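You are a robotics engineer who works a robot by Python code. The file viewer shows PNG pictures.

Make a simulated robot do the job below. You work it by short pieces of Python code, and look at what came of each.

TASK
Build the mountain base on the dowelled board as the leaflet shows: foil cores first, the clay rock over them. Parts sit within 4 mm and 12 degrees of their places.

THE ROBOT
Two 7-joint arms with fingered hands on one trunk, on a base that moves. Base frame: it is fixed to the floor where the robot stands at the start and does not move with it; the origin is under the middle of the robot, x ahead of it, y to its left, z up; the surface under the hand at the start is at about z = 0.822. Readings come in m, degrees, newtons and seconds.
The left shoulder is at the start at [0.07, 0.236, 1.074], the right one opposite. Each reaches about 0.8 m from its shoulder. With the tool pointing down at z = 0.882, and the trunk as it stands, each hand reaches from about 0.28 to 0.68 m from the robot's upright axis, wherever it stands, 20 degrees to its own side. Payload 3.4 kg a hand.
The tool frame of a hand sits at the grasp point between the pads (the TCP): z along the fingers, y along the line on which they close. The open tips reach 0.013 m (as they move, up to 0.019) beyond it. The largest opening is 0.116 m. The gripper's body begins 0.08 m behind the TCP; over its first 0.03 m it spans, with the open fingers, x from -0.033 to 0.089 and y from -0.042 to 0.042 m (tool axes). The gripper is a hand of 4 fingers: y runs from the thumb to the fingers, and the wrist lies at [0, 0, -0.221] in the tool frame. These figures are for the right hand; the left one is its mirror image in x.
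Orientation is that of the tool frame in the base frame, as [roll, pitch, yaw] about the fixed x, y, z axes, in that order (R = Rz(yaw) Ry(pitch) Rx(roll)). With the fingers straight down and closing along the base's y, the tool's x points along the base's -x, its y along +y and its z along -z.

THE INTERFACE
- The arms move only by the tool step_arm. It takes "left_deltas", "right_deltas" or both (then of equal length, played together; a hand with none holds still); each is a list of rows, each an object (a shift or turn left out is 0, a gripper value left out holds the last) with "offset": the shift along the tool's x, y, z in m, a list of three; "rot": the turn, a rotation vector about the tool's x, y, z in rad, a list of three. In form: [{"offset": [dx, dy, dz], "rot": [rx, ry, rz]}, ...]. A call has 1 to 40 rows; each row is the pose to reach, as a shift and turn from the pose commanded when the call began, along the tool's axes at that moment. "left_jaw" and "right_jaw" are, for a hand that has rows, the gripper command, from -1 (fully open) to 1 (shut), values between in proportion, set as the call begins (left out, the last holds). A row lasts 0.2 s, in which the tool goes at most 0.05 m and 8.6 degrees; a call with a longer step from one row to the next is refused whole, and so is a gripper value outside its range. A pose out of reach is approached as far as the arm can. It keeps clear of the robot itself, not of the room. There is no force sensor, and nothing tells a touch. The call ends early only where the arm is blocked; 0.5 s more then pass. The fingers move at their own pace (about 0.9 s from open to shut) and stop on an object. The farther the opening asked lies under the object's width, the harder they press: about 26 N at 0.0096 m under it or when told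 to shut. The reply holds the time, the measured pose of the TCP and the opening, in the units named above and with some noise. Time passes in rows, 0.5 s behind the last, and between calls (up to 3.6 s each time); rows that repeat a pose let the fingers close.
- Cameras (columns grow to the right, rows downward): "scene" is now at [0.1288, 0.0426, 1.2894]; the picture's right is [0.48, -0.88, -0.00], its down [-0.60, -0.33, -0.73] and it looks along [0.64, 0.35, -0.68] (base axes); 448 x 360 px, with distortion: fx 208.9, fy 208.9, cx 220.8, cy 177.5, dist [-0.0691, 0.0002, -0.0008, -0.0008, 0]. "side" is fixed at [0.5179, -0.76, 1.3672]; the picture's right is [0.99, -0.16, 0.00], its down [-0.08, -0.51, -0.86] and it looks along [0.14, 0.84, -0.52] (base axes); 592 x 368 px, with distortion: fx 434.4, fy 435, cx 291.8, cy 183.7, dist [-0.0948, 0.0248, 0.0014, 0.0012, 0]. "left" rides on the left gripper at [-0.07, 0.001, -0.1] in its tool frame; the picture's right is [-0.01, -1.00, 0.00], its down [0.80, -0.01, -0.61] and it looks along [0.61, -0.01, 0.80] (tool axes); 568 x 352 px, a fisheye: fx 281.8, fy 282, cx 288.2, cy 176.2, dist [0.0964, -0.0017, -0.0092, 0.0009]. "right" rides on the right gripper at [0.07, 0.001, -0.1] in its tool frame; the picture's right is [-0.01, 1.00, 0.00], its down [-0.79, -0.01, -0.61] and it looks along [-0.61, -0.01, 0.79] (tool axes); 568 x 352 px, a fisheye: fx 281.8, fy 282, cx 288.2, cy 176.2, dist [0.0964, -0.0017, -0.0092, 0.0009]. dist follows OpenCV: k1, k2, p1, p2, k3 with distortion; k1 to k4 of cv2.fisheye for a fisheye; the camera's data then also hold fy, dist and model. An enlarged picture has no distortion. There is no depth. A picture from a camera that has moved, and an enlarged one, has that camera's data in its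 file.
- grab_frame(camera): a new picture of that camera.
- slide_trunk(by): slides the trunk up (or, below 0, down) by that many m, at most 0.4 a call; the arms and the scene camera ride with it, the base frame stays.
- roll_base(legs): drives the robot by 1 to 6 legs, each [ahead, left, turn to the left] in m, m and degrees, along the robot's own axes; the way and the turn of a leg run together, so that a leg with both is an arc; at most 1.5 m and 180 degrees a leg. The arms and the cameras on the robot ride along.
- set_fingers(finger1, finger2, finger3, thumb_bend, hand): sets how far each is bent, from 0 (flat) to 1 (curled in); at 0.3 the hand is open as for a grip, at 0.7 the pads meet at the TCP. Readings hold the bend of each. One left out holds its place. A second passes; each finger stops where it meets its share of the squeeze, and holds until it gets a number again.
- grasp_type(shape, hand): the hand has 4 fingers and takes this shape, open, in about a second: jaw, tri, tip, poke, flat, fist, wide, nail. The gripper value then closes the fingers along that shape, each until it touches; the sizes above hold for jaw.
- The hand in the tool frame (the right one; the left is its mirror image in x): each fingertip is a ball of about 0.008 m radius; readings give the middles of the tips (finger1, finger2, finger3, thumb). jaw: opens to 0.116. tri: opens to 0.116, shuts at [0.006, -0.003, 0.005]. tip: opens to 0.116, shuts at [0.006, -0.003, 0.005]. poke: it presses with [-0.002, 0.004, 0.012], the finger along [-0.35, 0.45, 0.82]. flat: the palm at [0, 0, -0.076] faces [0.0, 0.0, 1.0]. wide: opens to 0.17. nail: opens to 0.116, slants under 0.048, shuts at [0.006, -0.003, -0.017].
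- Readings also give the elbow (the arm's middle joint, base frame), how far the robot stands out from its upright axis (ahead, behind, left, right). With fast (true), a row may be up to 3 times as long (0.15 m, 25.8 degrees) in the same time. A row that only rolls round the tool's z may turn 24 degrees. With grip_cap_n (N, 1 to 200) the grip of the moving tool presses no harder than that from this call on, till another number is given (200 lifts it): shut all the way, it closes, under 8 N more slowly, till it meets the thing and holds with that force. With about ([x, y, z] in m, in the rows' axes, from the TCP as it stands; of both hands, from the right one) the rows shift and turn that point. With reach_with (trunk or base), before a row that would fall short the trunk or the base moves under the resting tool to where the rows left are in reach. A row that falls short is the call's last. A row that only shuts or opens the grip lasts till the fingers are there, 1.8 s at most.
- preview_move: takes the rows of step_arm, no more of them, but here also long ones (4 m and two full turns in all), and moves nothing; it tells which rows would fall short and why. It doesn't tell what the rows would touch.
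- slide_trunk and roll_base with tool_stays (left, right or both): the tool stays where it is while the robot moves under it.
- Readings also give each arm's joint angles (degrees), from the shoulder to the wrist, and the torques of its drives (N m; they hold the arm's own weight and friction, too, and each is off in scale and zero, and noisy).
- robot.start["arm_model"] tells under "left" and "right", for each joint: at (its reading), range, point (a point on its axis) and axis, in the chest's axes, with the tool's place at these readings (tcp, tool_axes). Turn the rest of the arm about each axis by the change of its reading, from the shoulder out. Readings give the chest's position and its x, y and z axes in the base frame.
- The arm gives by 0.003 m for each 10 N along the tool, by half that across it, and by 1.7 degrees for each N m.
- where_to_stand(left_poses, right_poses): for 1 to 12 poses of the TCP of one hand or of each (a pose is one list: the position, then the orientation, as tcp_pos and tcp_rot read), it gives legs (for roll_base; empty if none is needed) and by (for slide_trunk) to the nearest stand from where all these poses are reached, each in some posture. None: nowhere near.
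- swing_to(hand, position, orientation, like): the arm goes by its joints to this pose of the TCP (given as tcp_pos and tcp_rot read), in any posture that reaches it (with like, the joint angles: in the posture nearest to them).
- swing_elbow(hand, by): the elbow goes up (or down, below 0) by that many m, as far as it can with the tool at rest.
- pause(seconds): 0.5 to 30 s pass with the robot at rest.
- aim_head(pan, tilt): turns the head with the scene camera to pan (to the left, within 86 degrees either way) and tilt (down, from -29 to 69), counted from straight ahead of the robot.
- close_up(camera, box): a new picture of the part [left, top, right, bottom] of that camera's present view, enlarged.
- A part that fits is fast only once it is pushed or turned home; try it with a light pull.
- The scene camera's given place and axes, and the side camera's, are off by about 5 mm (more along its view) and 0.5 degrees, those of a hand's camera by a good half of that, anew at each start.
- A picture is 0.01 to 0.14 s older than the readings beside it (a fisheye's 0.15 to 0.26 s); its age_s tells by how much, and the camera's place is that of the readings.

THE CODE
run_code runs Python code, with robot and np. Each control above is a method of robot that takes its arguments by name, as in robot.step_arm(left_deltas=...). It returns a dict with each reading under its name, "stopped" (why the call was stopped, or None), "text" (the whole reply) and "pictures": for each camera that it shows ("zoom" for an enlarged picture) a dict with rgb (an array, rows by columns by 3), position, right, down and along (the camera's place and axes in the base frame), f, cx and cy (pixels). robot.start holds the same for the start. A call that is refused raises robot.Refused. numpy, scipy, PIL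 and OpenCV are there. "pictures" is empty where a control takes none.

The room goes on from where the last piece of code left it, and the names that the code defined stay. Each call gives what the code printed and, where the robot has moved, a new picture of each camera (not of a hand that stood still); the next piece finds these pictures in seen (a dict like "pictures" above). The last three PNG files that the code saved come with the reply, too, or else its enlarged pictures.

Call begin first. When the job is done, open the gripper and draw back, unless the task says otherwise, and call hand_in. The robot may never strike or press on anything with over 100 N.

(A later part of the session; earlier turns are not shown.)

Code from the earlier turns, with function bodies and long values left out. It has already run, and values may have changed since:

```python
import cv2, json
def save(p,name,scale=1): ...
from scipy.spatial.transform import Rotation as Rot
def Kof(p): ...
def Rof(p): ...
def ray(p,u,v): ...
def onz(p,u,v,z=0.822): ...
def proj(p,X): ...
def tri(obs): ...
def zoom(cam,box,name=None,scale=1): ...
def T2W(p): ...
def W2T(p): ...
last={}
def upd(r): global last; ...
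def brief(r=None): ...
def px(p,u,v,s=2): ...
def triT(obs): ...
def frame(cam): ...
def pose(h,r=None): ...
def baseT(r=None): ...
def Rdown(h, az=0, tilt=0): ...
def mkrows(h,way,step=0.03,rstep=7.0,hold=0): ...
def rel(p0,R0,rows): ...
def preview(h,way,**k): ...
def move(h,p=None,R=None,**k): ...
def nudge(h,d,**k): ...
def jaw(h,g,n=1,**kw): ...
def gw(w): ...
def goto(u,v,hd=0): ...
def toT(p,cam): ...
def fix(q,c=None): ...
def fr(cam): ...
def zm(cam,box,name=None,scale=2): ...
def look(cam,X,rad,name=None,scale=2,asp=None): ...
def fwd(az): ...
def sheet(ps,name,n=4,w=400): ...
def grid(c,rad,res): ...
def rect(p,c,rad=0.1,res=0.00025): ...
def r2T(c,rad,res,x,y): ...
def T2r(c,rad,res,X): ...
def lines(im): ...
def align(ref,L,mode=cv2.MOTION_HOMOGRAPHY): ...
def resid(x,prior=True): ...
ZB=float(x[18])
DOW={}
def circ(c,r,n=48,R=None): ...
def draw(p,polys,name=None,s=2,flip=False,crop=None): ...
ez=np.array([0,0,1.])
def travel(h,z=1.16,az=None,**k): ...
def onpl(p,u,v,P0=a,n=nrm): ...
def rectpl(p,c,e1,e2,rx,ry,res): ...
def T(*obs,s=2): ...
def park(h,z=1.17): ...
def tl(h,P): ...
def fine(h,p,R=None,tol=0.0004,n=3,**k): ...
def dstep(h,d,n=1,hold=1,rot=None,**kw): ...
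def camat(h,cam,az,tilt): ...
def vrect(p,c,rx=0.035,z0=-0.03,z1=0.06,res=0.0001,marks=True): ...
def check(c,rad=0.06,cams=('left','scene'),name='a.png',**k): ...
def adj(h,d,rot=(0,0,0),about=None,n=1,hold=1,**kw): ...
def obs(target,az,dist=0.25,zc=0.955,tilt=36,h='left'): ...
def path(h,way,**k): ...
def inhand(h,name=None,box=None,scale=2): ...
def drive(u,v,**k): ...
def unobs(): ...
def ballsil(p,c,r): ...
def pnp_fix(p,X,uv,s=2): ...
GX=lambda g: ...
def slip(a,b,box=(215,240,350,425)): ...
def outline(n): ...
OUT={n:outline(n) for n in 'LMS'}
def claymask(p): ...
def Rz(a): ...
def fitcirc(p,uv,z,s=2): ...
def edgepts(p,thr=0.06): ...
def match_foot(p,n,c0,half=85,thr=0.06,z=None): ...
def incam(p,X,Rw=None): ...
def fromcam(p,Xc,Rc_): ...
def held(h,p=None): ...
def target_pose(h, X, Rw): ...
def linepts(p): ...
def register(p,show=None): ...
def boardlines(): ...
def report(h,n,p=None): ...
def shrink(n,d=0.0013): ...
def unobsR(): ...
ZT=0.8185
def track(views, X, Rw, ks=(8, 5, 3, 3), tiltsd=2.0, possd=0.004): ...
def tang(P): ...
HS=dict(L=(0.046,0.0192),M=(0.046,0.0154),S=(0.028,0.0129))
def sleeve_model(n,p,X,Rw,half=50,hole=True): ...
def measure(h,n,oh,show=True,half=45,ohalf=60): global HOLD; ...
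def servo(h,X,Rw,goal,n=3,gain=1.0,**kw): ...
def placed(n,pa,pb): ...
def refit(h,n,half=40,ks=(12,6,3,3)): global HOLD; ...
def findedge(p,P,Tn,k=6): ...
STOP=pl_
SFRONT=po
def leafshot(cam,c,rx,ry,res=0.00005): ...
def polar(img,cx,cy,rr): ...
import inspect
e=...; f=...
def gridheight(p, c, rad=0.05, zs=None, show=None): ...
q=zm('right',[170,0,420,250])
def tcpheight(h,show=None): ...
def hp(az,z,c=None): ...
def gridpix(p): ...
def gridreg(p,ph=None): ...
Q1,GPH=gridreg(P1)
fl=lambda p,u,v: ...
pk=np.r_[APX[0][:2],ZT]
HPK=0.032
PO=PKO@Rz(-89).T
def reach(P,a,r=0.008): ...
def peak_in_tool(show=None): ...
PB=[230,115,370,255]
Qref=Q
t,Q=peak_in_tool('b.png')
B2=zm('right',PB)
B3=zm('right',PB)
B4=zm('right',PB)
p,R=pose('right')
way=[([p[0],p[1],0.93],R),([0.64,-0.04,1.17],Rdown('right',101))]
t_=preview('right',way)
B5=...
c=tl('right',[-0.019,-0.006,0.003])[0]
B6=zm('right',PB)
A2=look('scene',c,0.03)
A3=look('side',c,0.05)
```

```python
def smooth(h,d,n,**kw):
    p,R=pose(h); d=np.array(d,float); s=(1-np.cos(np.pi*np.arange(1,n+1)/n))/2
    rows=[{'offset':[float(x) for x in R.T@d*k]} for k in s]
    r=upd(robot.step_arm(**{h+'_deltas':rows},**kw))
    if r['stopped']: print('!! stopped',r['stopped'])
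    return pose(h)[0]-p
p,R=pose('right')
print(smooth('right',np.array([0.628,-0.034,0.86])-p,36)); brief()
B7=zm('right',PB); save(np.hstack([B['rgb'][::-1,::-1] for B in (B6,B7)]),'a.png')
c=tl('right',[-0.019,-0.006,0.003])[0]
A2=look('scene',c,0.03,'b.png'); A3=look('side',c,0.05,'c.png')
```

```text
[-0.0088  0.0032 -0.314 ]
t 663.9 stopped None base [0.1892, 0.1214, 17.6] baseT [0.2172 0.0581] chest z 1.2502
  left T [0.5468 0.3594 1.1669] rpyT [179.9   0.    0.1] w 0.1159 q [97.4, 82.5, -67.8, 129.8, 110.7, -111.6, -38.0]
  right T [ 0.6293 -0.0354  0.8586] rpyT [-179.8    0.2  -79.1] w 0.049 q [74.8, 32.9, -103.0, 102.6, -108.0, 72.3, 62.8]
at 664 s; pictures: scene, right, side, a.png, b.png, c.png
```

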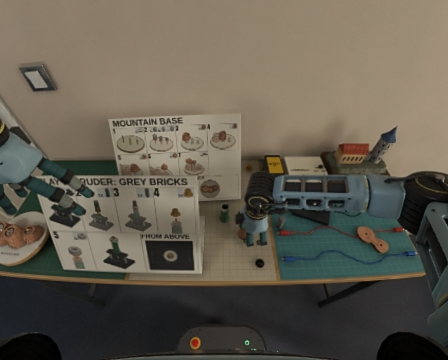

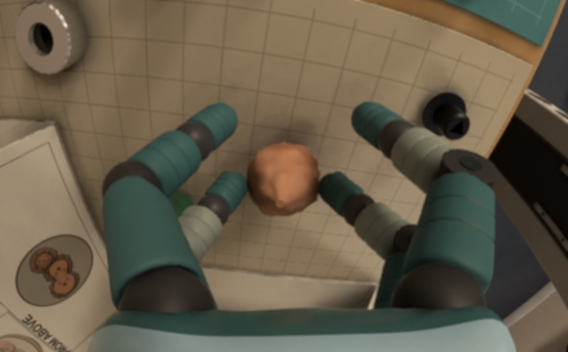

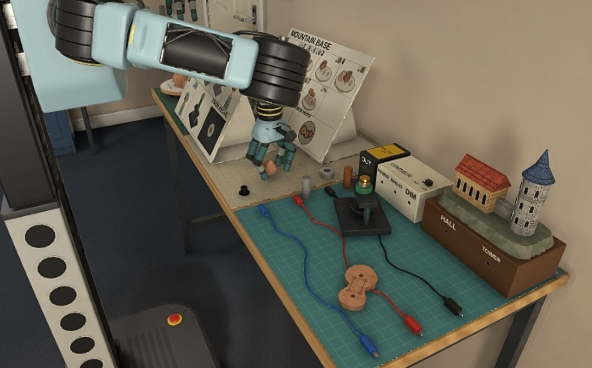

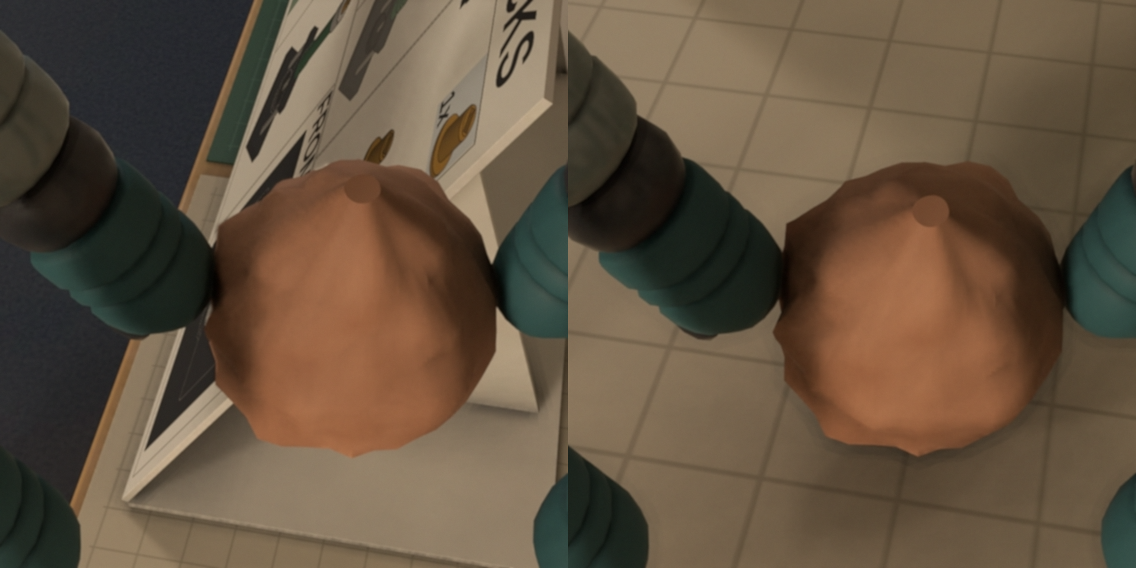

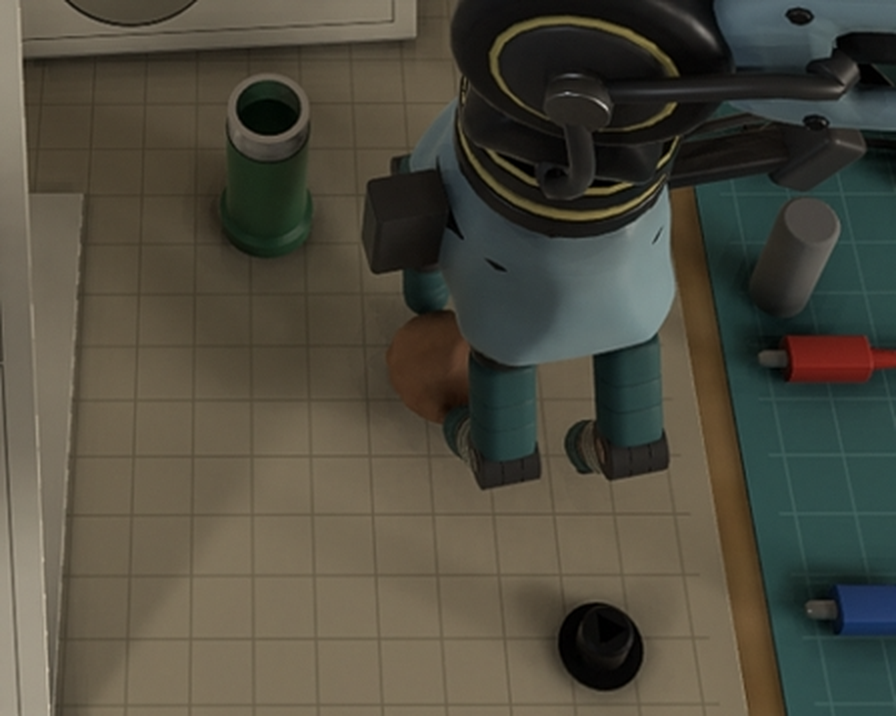

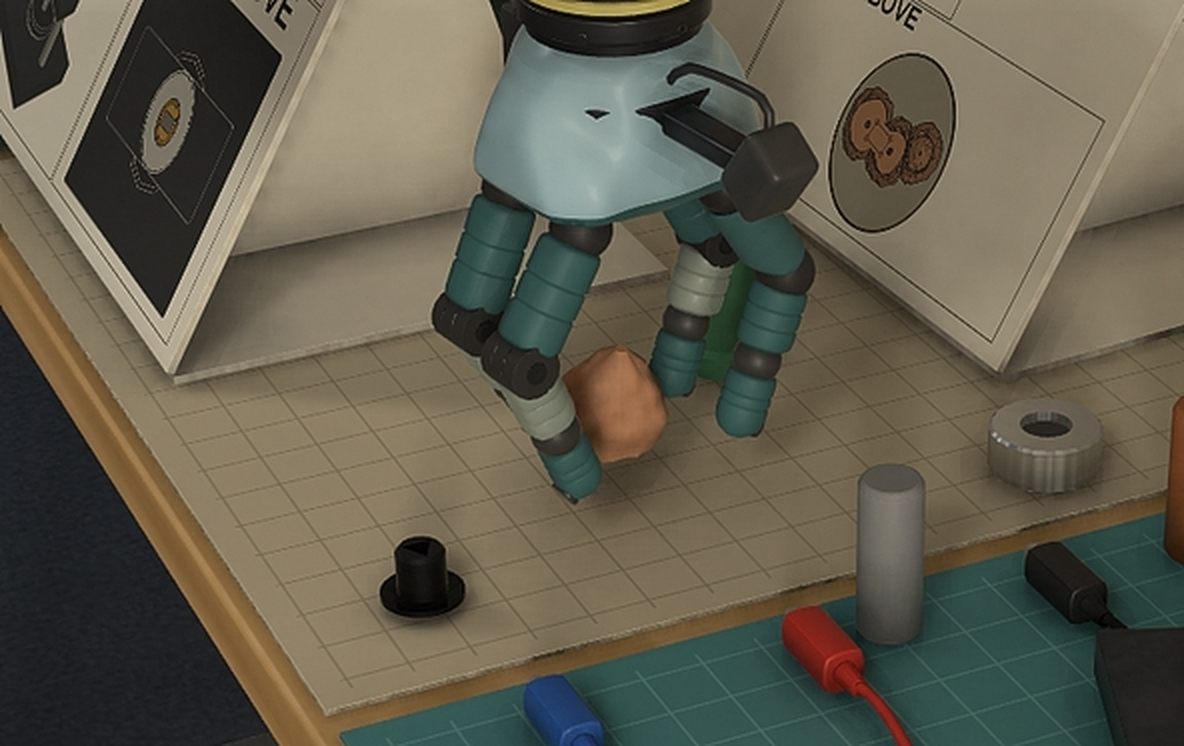

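```python
p,R=pose('right'); piv=R@np.array([-0.019,-0.006,0.006])
Rn=Rdown('right',101,-12); rv=Rot.from_matrix(Rn@R.T).as_rotvec(degrees=True); print(rv)
print(adj('right',[0,0,-0.008],rot=rv,about=piv,n=5,hold=2)); brief()
def tool_over_mat(pt,h='right'):
    q=zm(h,[170,0,420,250]); Q,_=gridreg(q,GPH); X=tl(h,pt)[0]
    return fromcam(Q,*incam(q,X,np.eye(3)))[0]
X=tool_over_mat([-0.019,-0.006,0.0055]); print('ball centre',X,X[2]-ZT)
B8=zm('right',PB); save(np.hstack([B['rgb'][::-1,::-1] for B in (B7,B8)]),'a.png')
A2=look('scene',X,0.03,'b.png'); A3=look('side',X,0.05,'c.png')
```

```text
[-12.0157  -2.1217   0.079 ]
[ 0.0012  0.0008 -0.0031]
t 665.4 stopped None base [0.1892, 0.1214, 17.6] baseT [0.2172 0.0581] chest z 1.2502
  left T [0.5467 0.3594 1.167 ] rpyT [179.9   0.    0.1] w 0.1159 q [97.4, 82.5, -67.8, 129.9, 110.7, -111.6, -38.0]
  right T [ 0.6305 -0.0346  0.8555] rpyT [-179.7  -12.2  -79.1] w 0.049 q [76.1, 23.4, -106.4, 98.2, -111.5, 82.0, 69.6]
gridreg 4000 med 0.92 [-1.05  0.68 -2.07] [ 0.38 -0.3   0.41]
ball centre [ 0.6323 -0.015   0.8445] 0.02595748935465303
at 665 s; pictures: scene, right, side, a.png, b.png, c.png
```

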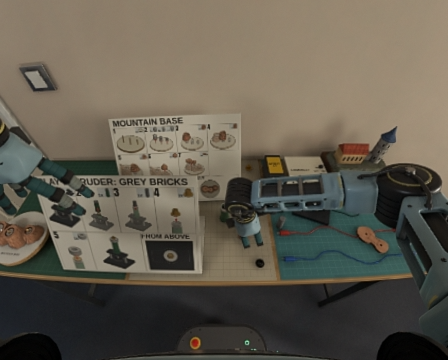

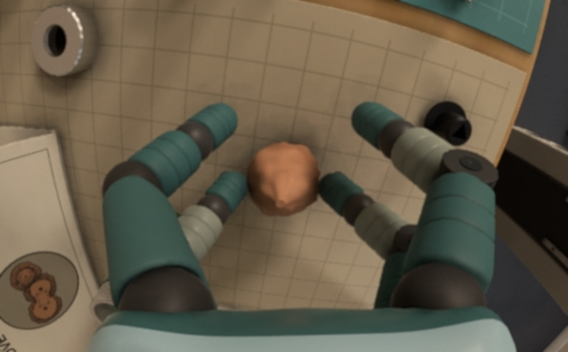

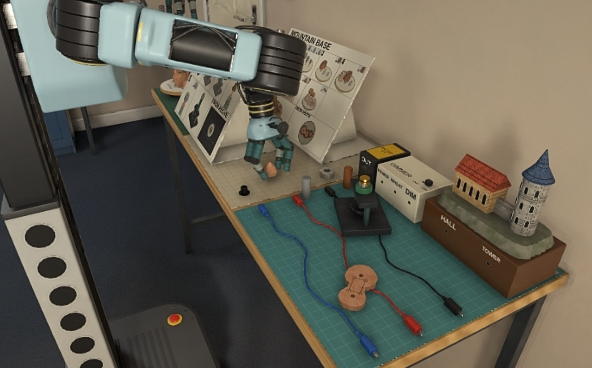

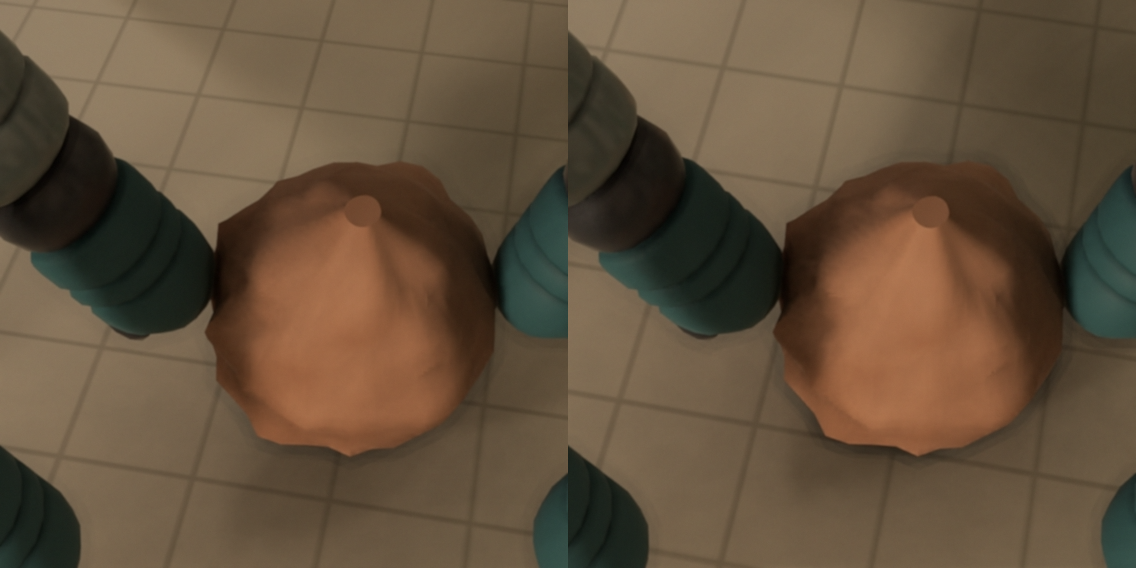

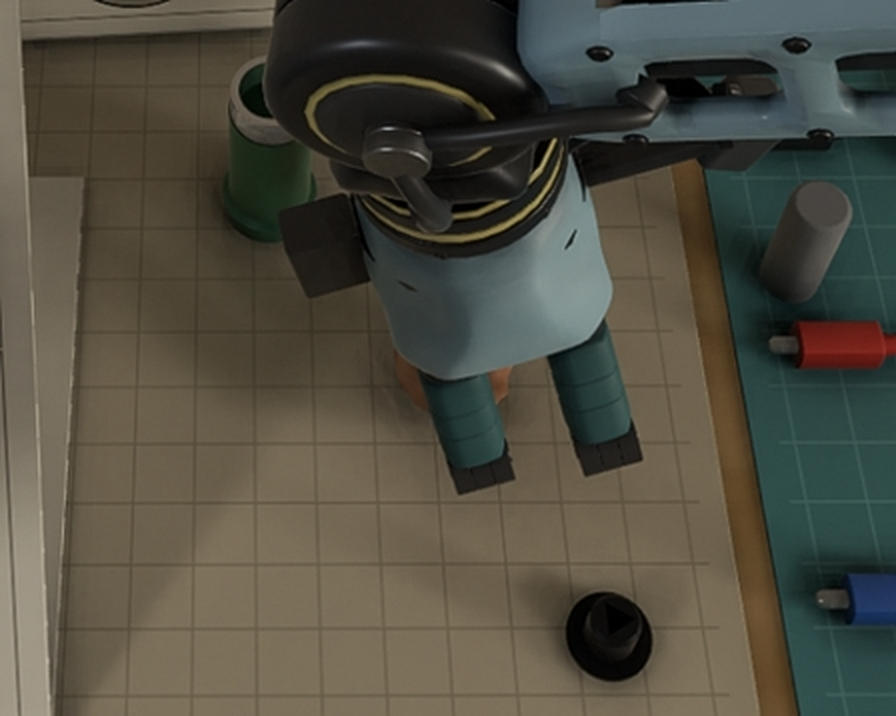

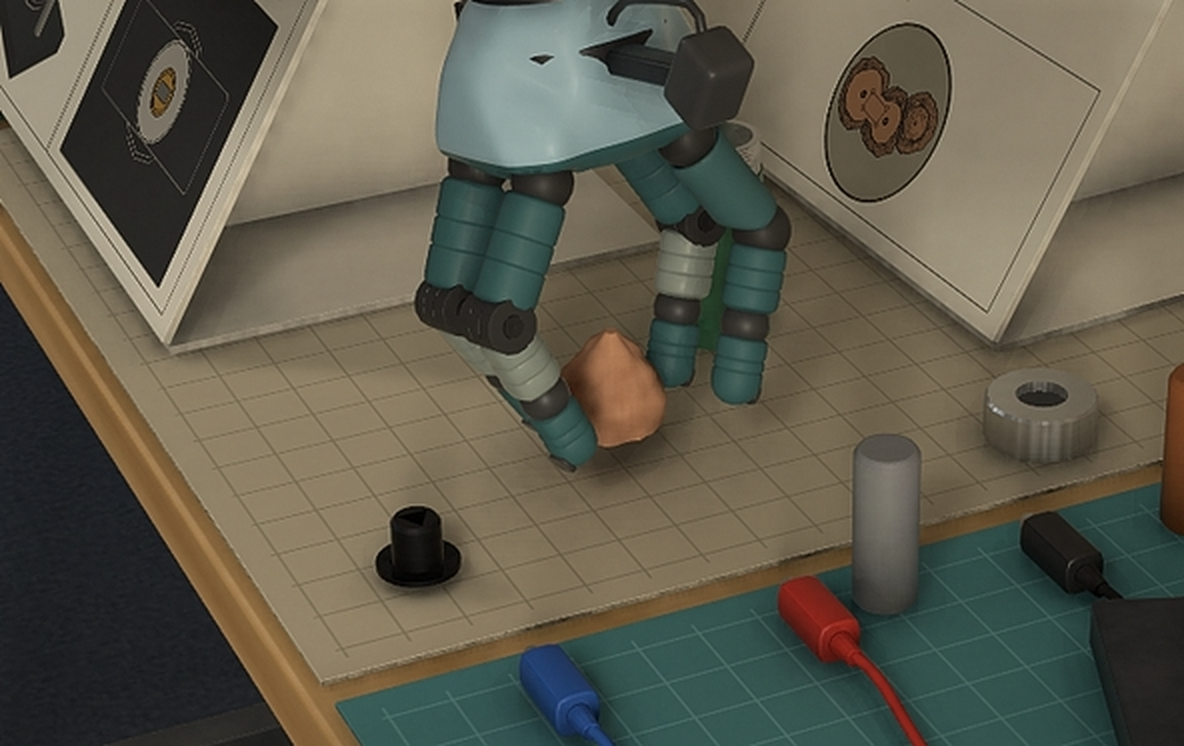

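```python
print(dstep('right',[0,0,-0.0135],n=6,hold=2))
X=tool_over_mat([-0.019,-0.006,0.0055]); print('ball centre',X,X[2]-ZT)
B9=zm('right',PB)
assert X[2]-ZT<0.0145
upd(robot.set_fingers(finger2=0.54,finger3=0.47,hand='right')); print(last['right_bend'],last['right_fingertips'])
B10=zm('right',PB)
save(np.hstack([B['rgb'][::-1,::-1] for B in (B8,B9,B10)]),'a.png')
A3=look('side',X,0.05,'c.png')
```

```text
[-0.0014  0.0006 -0.0135]
gridreg 4000 med 0.93 [ 0.06  1.07 -1.43] [ 0.19 -0.03  0.43]
ball centre [ 0.6314 -0.0144  0.8314] 0.012911131297560163
[0.54, 0.55, 0.46, 0.53] [[0.0192, 0.0318, 0.0042], [-0.0189, 0.0293, 0.0042], [-0.0191, -0.0408, 0.0059], [0.0184, -0.0313, 0.0045]]
at 668 s; pictures: scene, right, side, a.png, c.png
```

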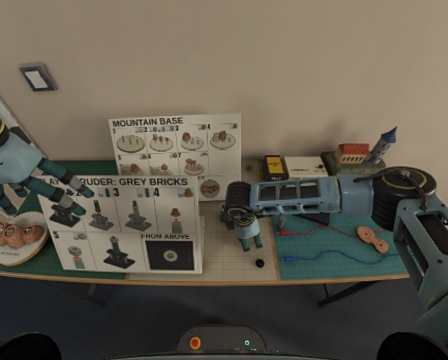

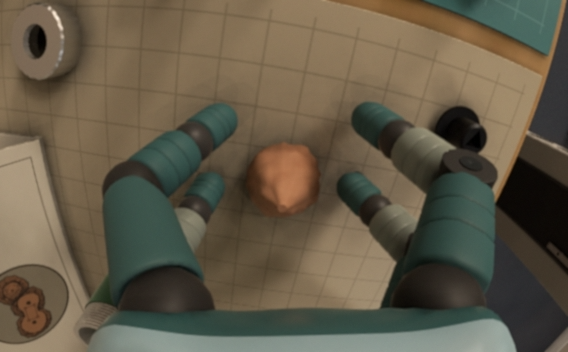

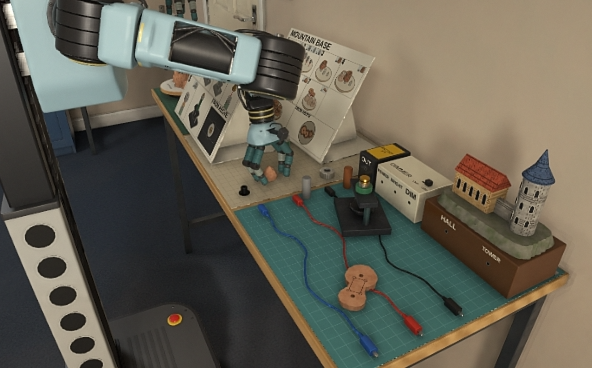

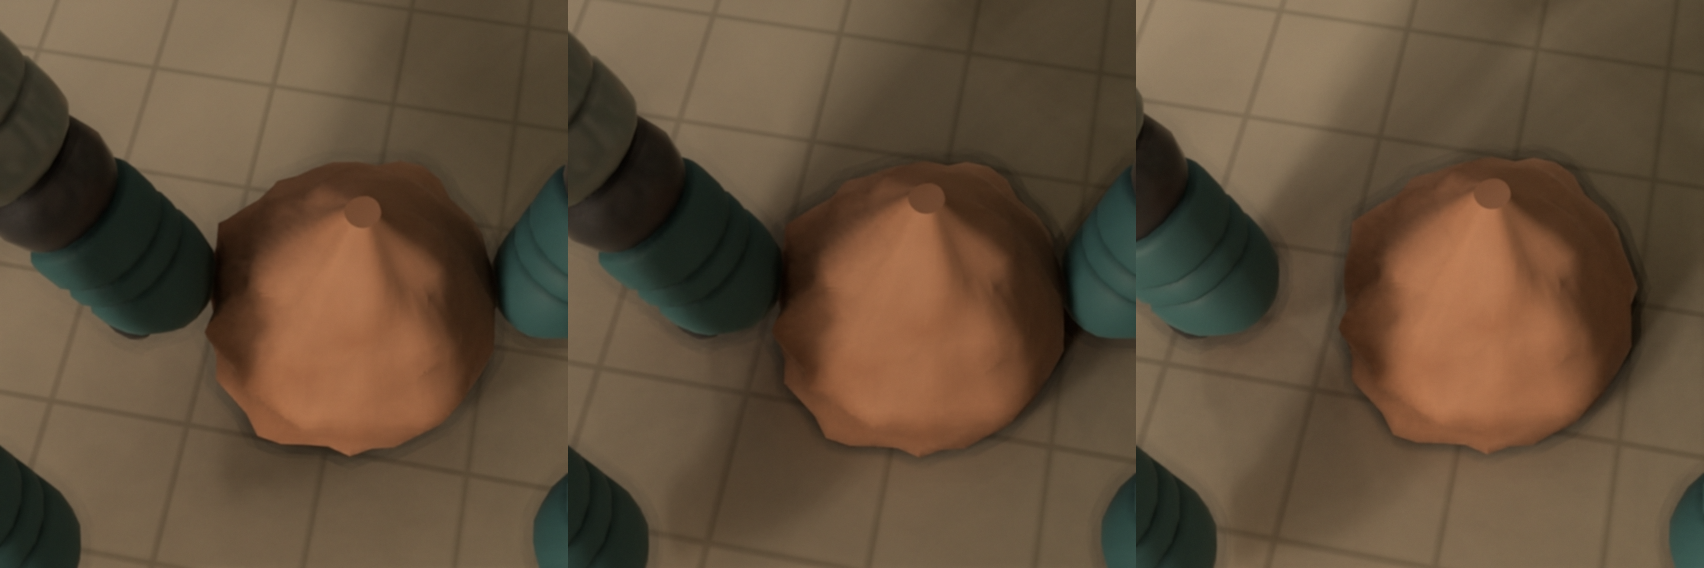

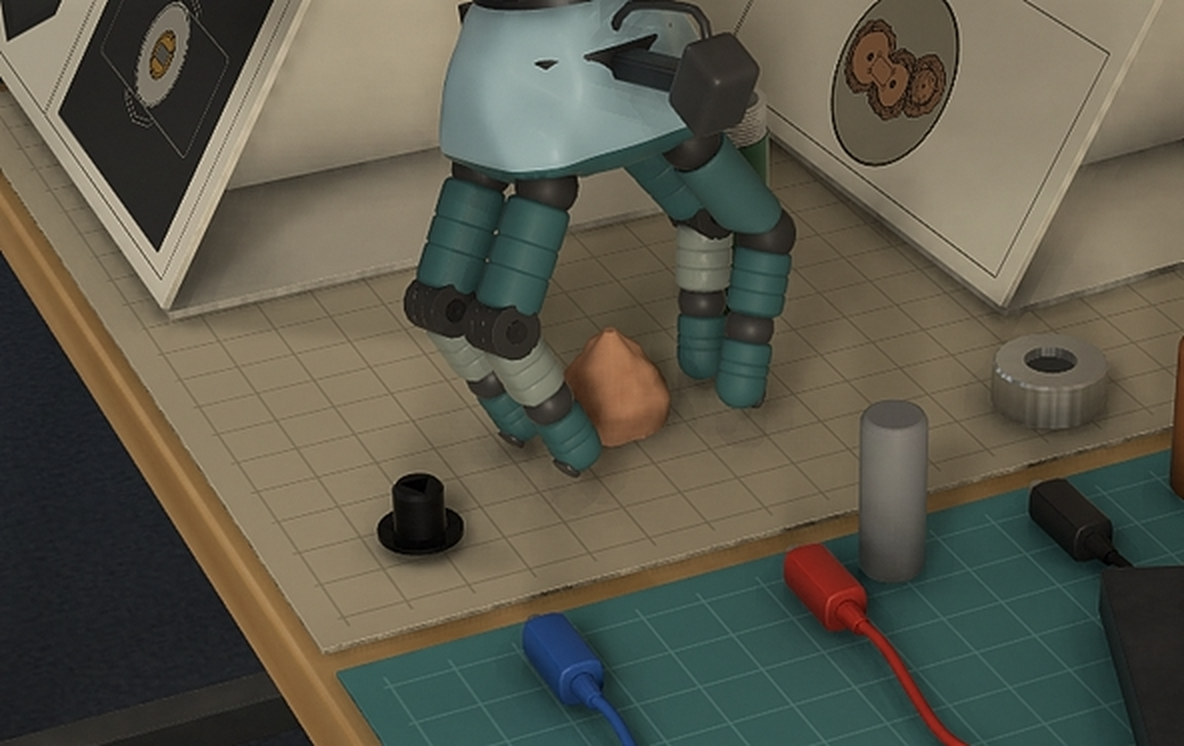

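```python
dstep('right',[0,0,0.035],n=4,hold=1)
path('right',[([0.633,-0.022,0.875],Rdown('right',109))],step=0.015)
jaw('right',gw(0.042),n=3); print(last['right_fingertips'])
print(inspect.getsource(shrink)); print(HS, OUT.keys(), DOW)
import matplotlib; matplotlib.use('Agg'); import matplotlib.pyplot as plt
fig,ax=plt.subplots(figsize=(10,10))
Sx=DOW['S']; e=fwd(109); f=fwd(199)
co=lambda P:np.c_[-(P-Sx)@f,(P-Sx)@e]*1000
for n,zs in (('M',(0,0.028,0.037,0.046)),('S',(0,0.028)),('L',(0.046,))):
    for z in zs:
        c=co(DOW[n]+shrink(n,z)); ax.plot(c[:,0],c[:,1],label=f'{n} {z}')
c=co(Sx+PO); ax.plot(c[:,0],c[:,1],'k')
for a in (-19,19):
    for b in (-19.3,19.3): ax.add_patch(plt.Circle((b,a),8.5,fill=False,color='teal'))
ax.set_aspect(1); ax.grid(); ax.legend(); ax.set_xlim(-50,50); ax.set_ylim(-35,75); fig.savefig('b.png',dpi=90); plt.close(fig)
q=look('right',pk+ez*0.012,0.055); Q,_=gridreg(q,GPH); draw(Q,[pk+PO,pk+PO+ez*0.009,[pk+ez*HPK]],'a.png',flip=True)
```

```text
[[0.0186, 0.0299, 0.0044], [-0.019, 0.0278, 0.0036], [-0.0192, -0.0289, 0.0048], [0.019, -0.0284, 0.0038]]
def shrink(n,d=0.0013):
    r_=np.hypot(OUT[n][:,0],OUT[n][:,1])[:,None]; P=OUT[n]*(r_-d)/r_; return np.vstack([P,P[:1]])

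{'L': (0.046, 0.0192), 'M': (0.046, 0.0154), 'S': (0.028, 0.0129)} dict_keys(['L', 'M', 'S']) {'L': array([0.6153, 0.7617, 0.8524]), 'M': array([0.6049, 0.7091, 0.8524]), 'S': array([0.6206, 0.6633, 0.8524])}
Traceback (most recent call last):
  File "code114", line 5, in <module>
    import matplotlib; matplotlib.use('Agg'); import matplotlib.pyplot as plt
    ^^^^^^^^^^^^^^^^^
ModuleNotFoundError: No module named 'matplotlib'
at 672 s; pictures: scene, right, side
```

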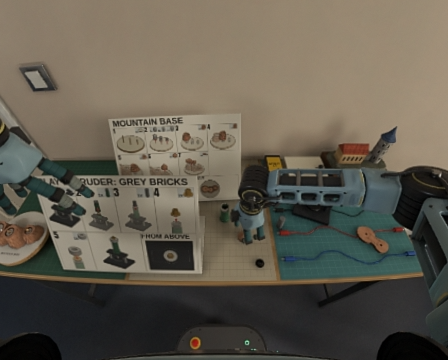

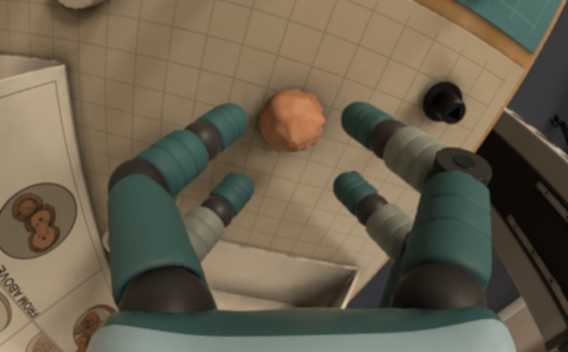

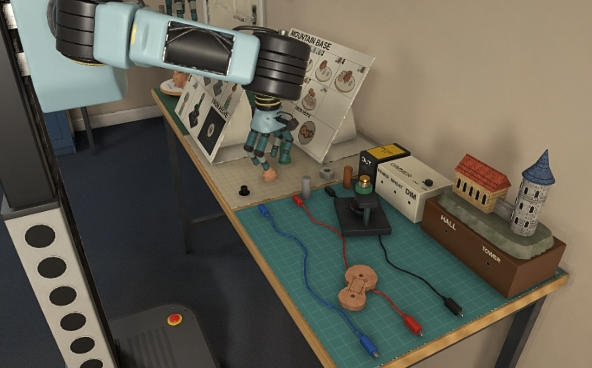

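```python
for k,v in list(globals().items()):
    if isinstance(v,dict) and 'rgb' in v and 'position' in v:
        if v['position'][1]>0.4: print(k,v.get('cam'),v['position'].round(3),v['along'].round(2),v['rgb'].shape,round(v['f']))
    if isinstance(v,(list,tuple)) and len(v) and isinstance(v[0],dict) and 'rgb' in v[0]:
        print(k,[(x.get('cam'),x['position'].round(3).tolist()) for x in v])
q=look('right',pk+ez*0.012,0.055); Q,_=gridreg(q,GPH); draw(Q,[pk+PO,pk+PO+ez*0.009,[pk+ez*HPK]],'a.png',flip=True)
```

```text
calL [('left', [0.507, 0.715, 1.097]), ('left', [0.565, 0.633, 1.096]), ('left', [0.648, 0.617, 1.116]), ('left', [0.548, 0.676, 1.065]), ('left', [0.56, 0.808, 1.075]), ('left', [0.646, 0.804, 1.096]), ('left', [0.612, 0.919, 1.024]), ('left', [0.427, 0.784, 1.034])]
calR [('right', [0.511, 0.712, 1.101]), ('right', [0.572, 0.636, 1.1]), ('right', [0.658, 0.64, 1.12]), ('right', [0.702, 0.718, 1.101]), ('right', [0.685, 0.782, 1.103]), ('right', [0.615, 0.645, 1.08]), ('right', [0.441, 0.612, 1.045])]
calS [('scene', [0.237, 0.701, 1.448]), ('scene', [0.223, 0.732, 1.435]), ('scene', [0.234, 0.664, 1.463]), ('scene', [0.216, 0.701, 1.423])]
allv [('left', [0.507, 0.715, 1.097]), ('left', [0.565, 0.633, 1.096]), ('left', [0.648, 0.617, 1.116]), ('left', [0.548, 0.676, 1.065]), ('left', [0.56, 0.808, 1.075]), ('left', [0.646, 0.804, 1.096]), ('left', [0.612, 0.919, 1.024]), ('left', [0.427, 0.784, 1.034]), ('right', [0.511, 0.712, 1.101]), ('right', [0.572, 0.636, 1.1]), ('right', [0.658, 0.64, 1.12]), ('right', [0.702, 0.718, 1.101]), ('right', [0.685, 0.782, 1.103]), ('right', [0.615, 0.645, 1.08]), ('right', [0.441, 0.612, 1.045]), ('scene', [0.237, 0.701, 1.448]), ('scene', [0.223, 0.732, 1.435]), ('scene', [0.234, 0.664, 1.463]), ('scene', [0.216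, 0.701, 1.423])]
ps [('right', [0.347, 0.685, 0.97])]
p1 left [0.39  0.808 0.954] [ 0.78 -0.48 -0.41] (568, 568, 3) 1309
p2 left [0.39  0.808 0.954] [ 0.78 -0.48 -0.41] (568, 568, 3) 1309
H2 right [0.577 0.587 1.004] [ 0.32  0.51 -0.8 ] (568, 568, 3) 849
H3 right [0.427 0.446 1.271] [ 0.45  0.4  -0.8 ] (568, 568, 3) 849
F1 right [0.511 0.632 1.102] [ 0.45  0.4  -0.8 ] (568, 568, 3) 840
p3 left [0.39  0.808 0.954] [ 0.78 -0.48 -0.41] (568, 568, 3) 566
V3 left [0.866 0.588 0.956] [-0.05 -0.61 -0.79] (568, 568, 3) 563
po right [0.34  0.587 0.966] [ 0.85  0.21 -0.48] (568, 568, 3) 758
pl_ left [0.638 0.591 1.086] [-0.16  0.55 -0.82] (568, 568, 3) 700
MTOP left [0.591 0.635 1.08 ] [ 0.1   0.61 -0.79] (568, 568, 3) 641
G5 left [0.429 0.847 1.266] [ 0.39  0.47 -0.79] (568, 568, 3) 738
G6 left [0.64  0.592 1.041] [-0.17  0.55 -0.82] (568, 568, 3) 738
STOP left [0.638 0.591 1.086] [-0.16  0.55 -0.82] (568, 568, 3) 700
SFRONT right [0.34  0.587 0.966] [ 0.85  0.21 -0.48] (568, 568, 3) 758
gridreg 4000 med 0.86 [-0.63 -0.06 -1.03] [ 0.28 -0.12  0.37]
at 672 s; pictures: a.png
```

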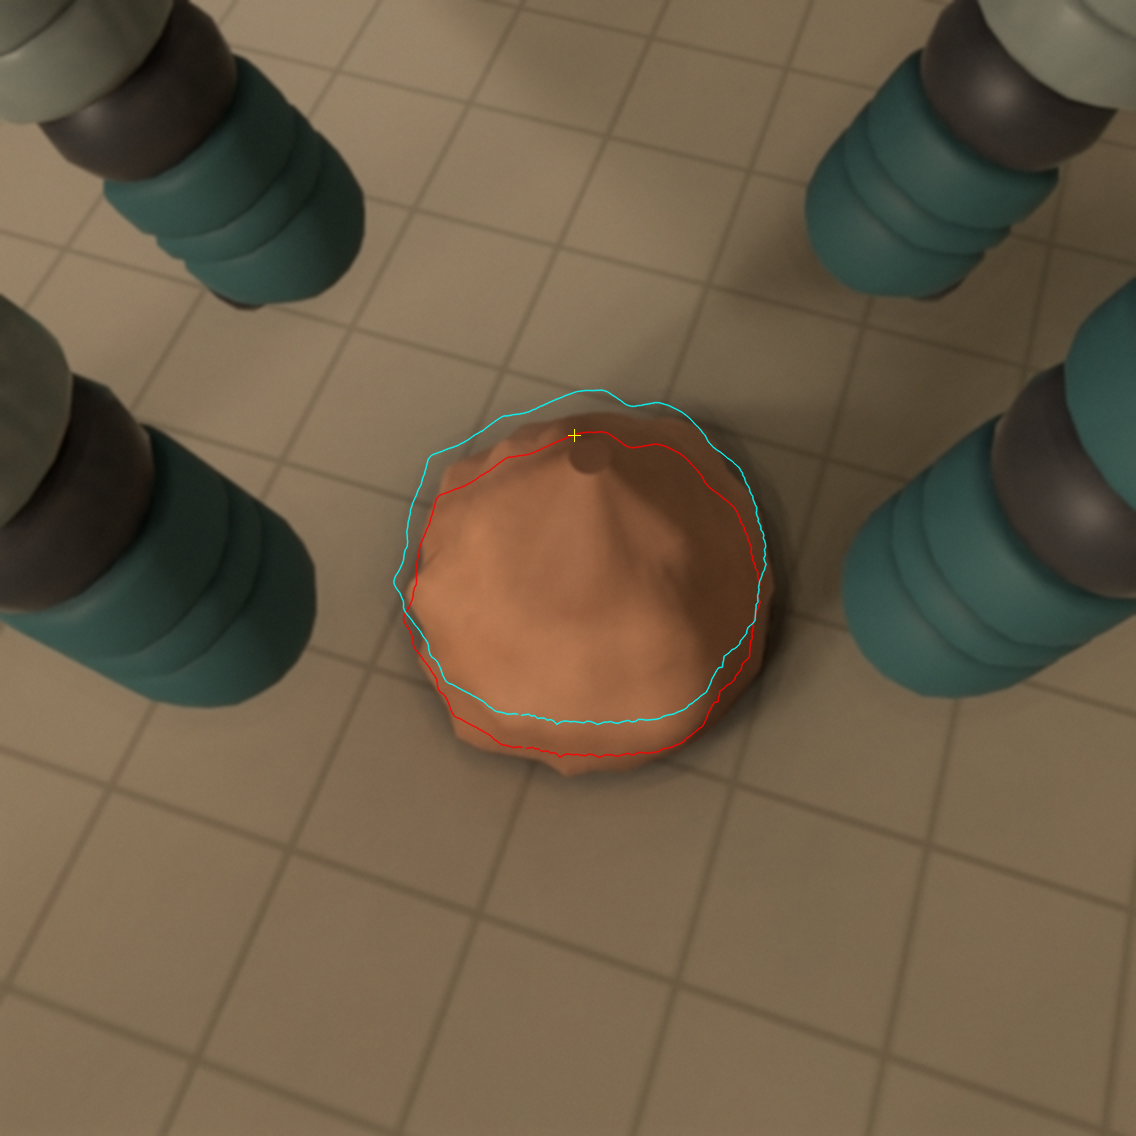

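```python
ap=onz(*px(*fl(Q,588,456)),ZT+HPK); pk=np.r_[ap[:2],ZT]; print(pk)
Sx=DOW['S']; e=fwd(109); f=fwd(199)
ztop=ZB+0.046
pl=[circ(np.r_[(Sx+a*e+b*f)[:2],ztop],0.0085) for a in (-0.019,0.019) for b in (-0.0193,0.0193)]
pl+=[np.r_[Sx[:2],ztop]+PO, DOW['M']+shrink('M',0.001)+ez*0.046]
c=np.r_[(Sx+0.02*e)[:2],ztop]
im=rect(STOP,c,0.06,0.00012).copy()
for P in pl:
    q_=T2r(c,0.06,0.00012,P); cv2.polylines(im,[(q_*16).astype(np.int32)],False,(0,255,255),1,cv2.LINE_AA,4)
save(im,'a.png')
draw(SFRONT,[P-ez*0.007 for P in pl[:4]],'b.png',flip=True)
draw(STOP,[],'c.png',flip=True)
```

```text
[ 0.6322 -0.017   0.8185]
at 672 s; pictures: a.png, b.png, c.png
```

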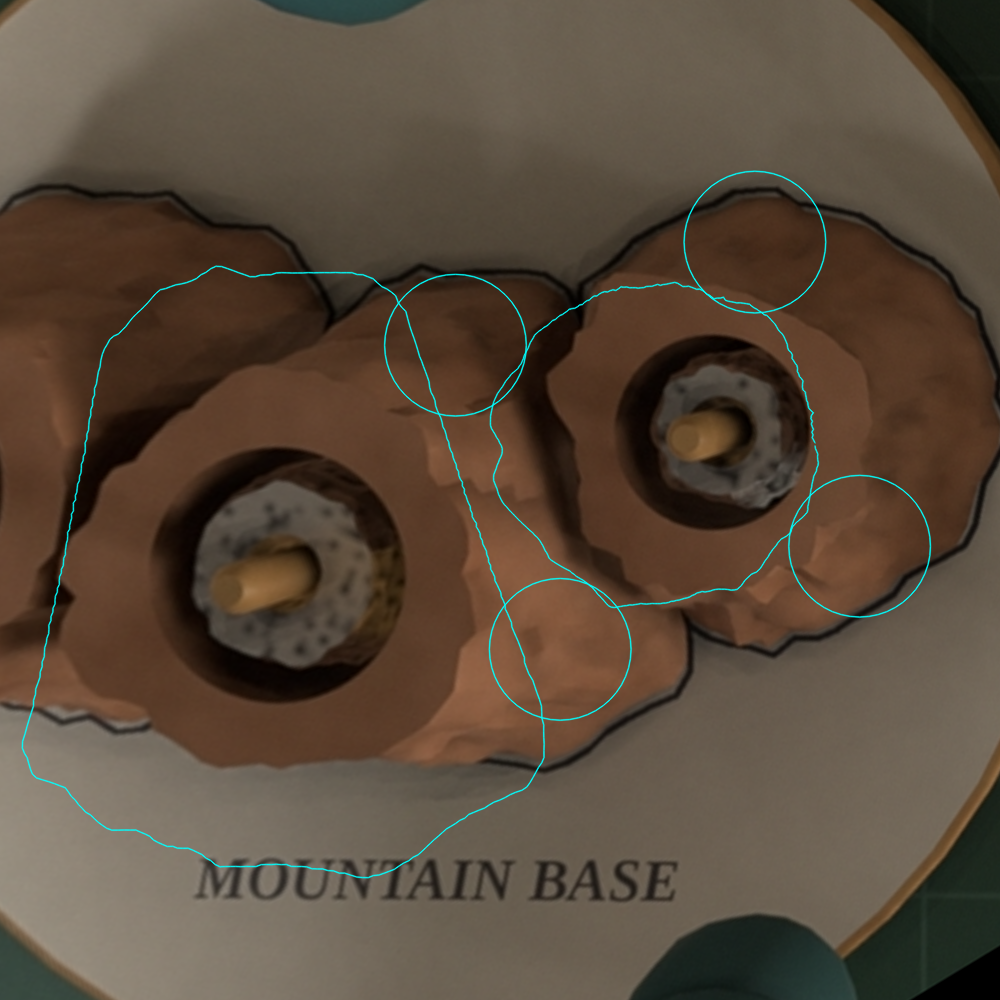

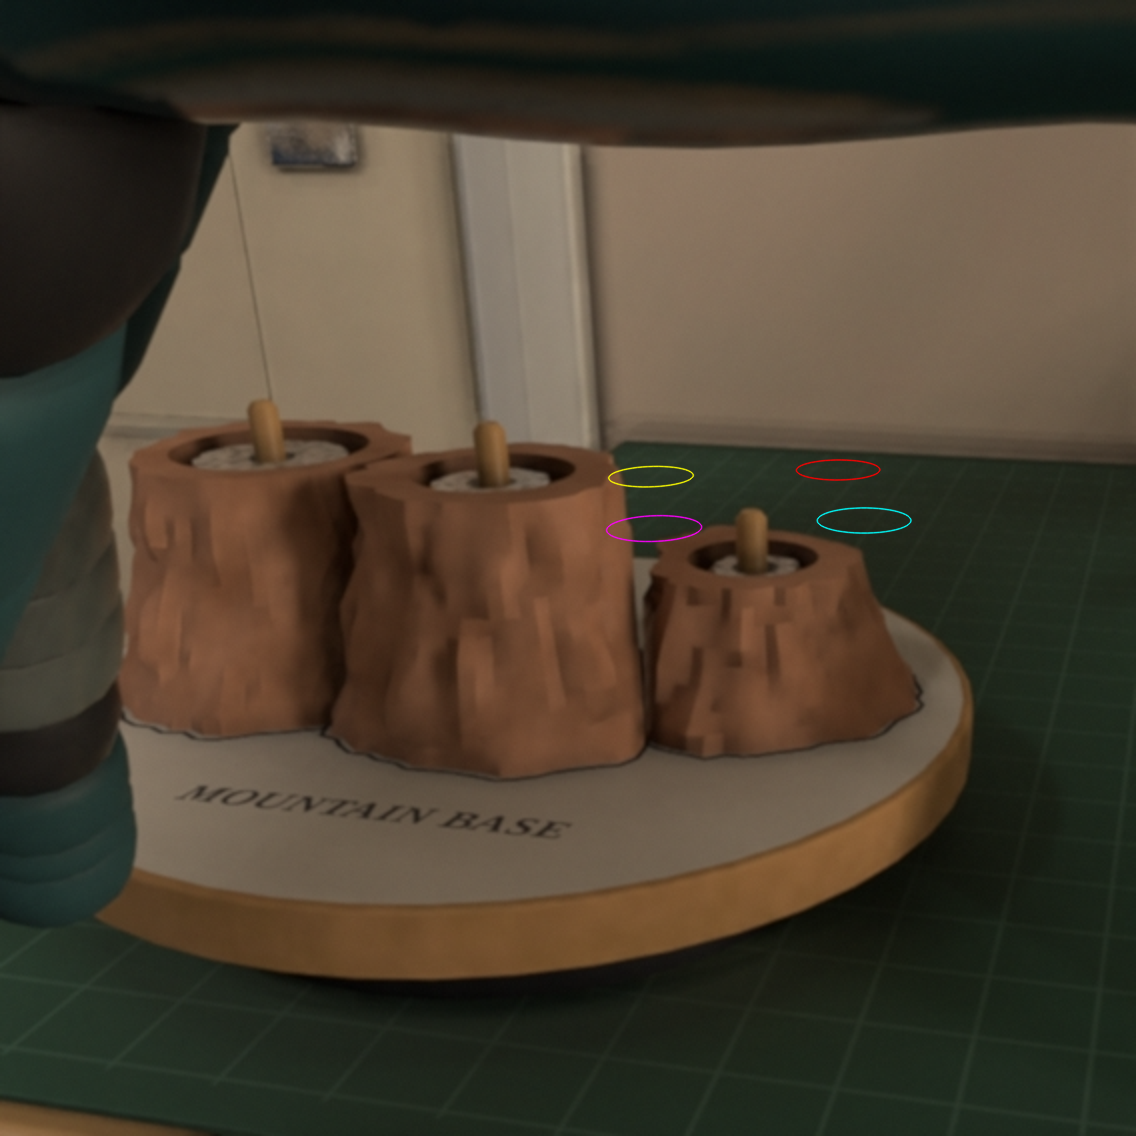

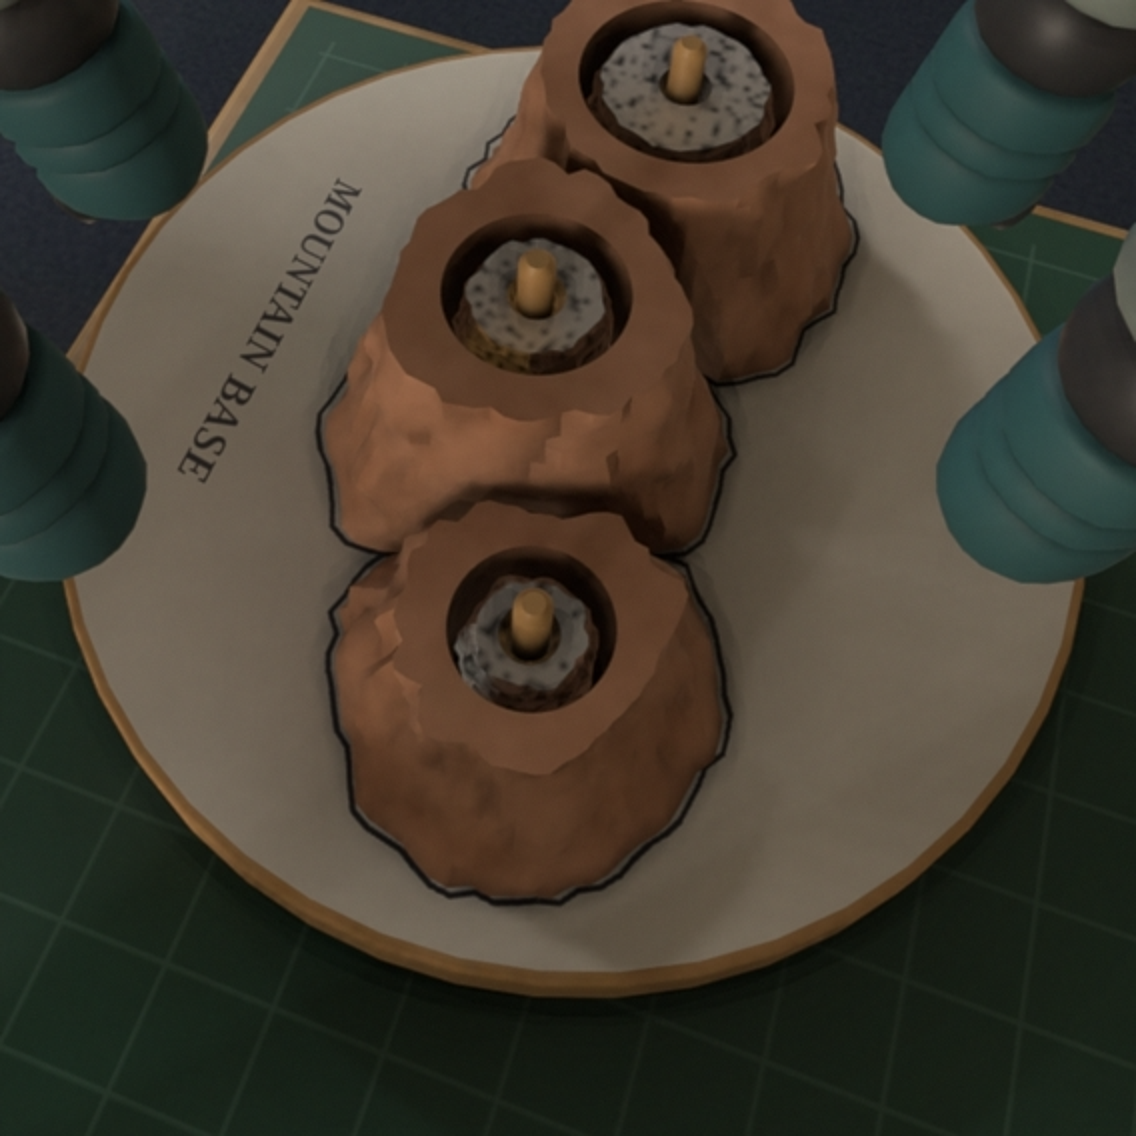

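```python
AZ=105
jaw('right',gw(0.036),n=3); print(last['right_fingertips'])
path('right',[(np.r_[(pk-0.002*fwd(AZ))[:2],0.858],Rdown('right',AZ))],step=0.008)
t,Q=peak_in_tool()
goal=np.array([-0.002,0.0002,0.024])
p,R=pose('right'); print(dstep('right',R@(t-goal),n=4,hold=2))
t,Q=peak_in_tool('a.png'); brief()
A3=look('side',pk+ez*0.02,0.05,'c.png')
```

```text
[[0.0192, 0.0246, 0.0051], [-0.019, 0.0249, 0.0044], [-0.0192, -0.0255, 0.0051], [0.0181, -0.0261, 0.0043]]
gridreg 4000 med 0.88 [-0.06  0.58  0.02] [-0.01 -0.28  0.78]
peak foot in tool mm [-1.34  1.37 39.51] up in tool [-0.0037  0.0005 -1.    ]
[-0.0009 -0.0013 -0.016 ]
gridreg 4000 med 0.87 [-0.9  -0.92  0.09] [ 0.29 -0.2   0.34]
peak foot in tool mm [-2.86 -0.51 23.99] up in tool [-0.011   0.0005 -0.9999]
t 675.3 stopped None base [0.1892, 0.1214, 17.6] baseT [0.2172 0.0581] chest z 1.2502
  left T [0.5468 0.3595 1.1669] rpyT [179.9   0.    0.1] w 0.1159 q [97.4, 82.5, -67.8, 129.8, 110.7, -111.6, -38.0]
  right T [ 0.6335 -0.0196  0.8421] rpyT [179.7   0.4 -75. ] w 0.0366 q [72.5, 28.9, -102.6, 97.9, -108.7, 71.5, 58.3]
at 675 s; pictures: scene, right, side, a.png, c.png
```

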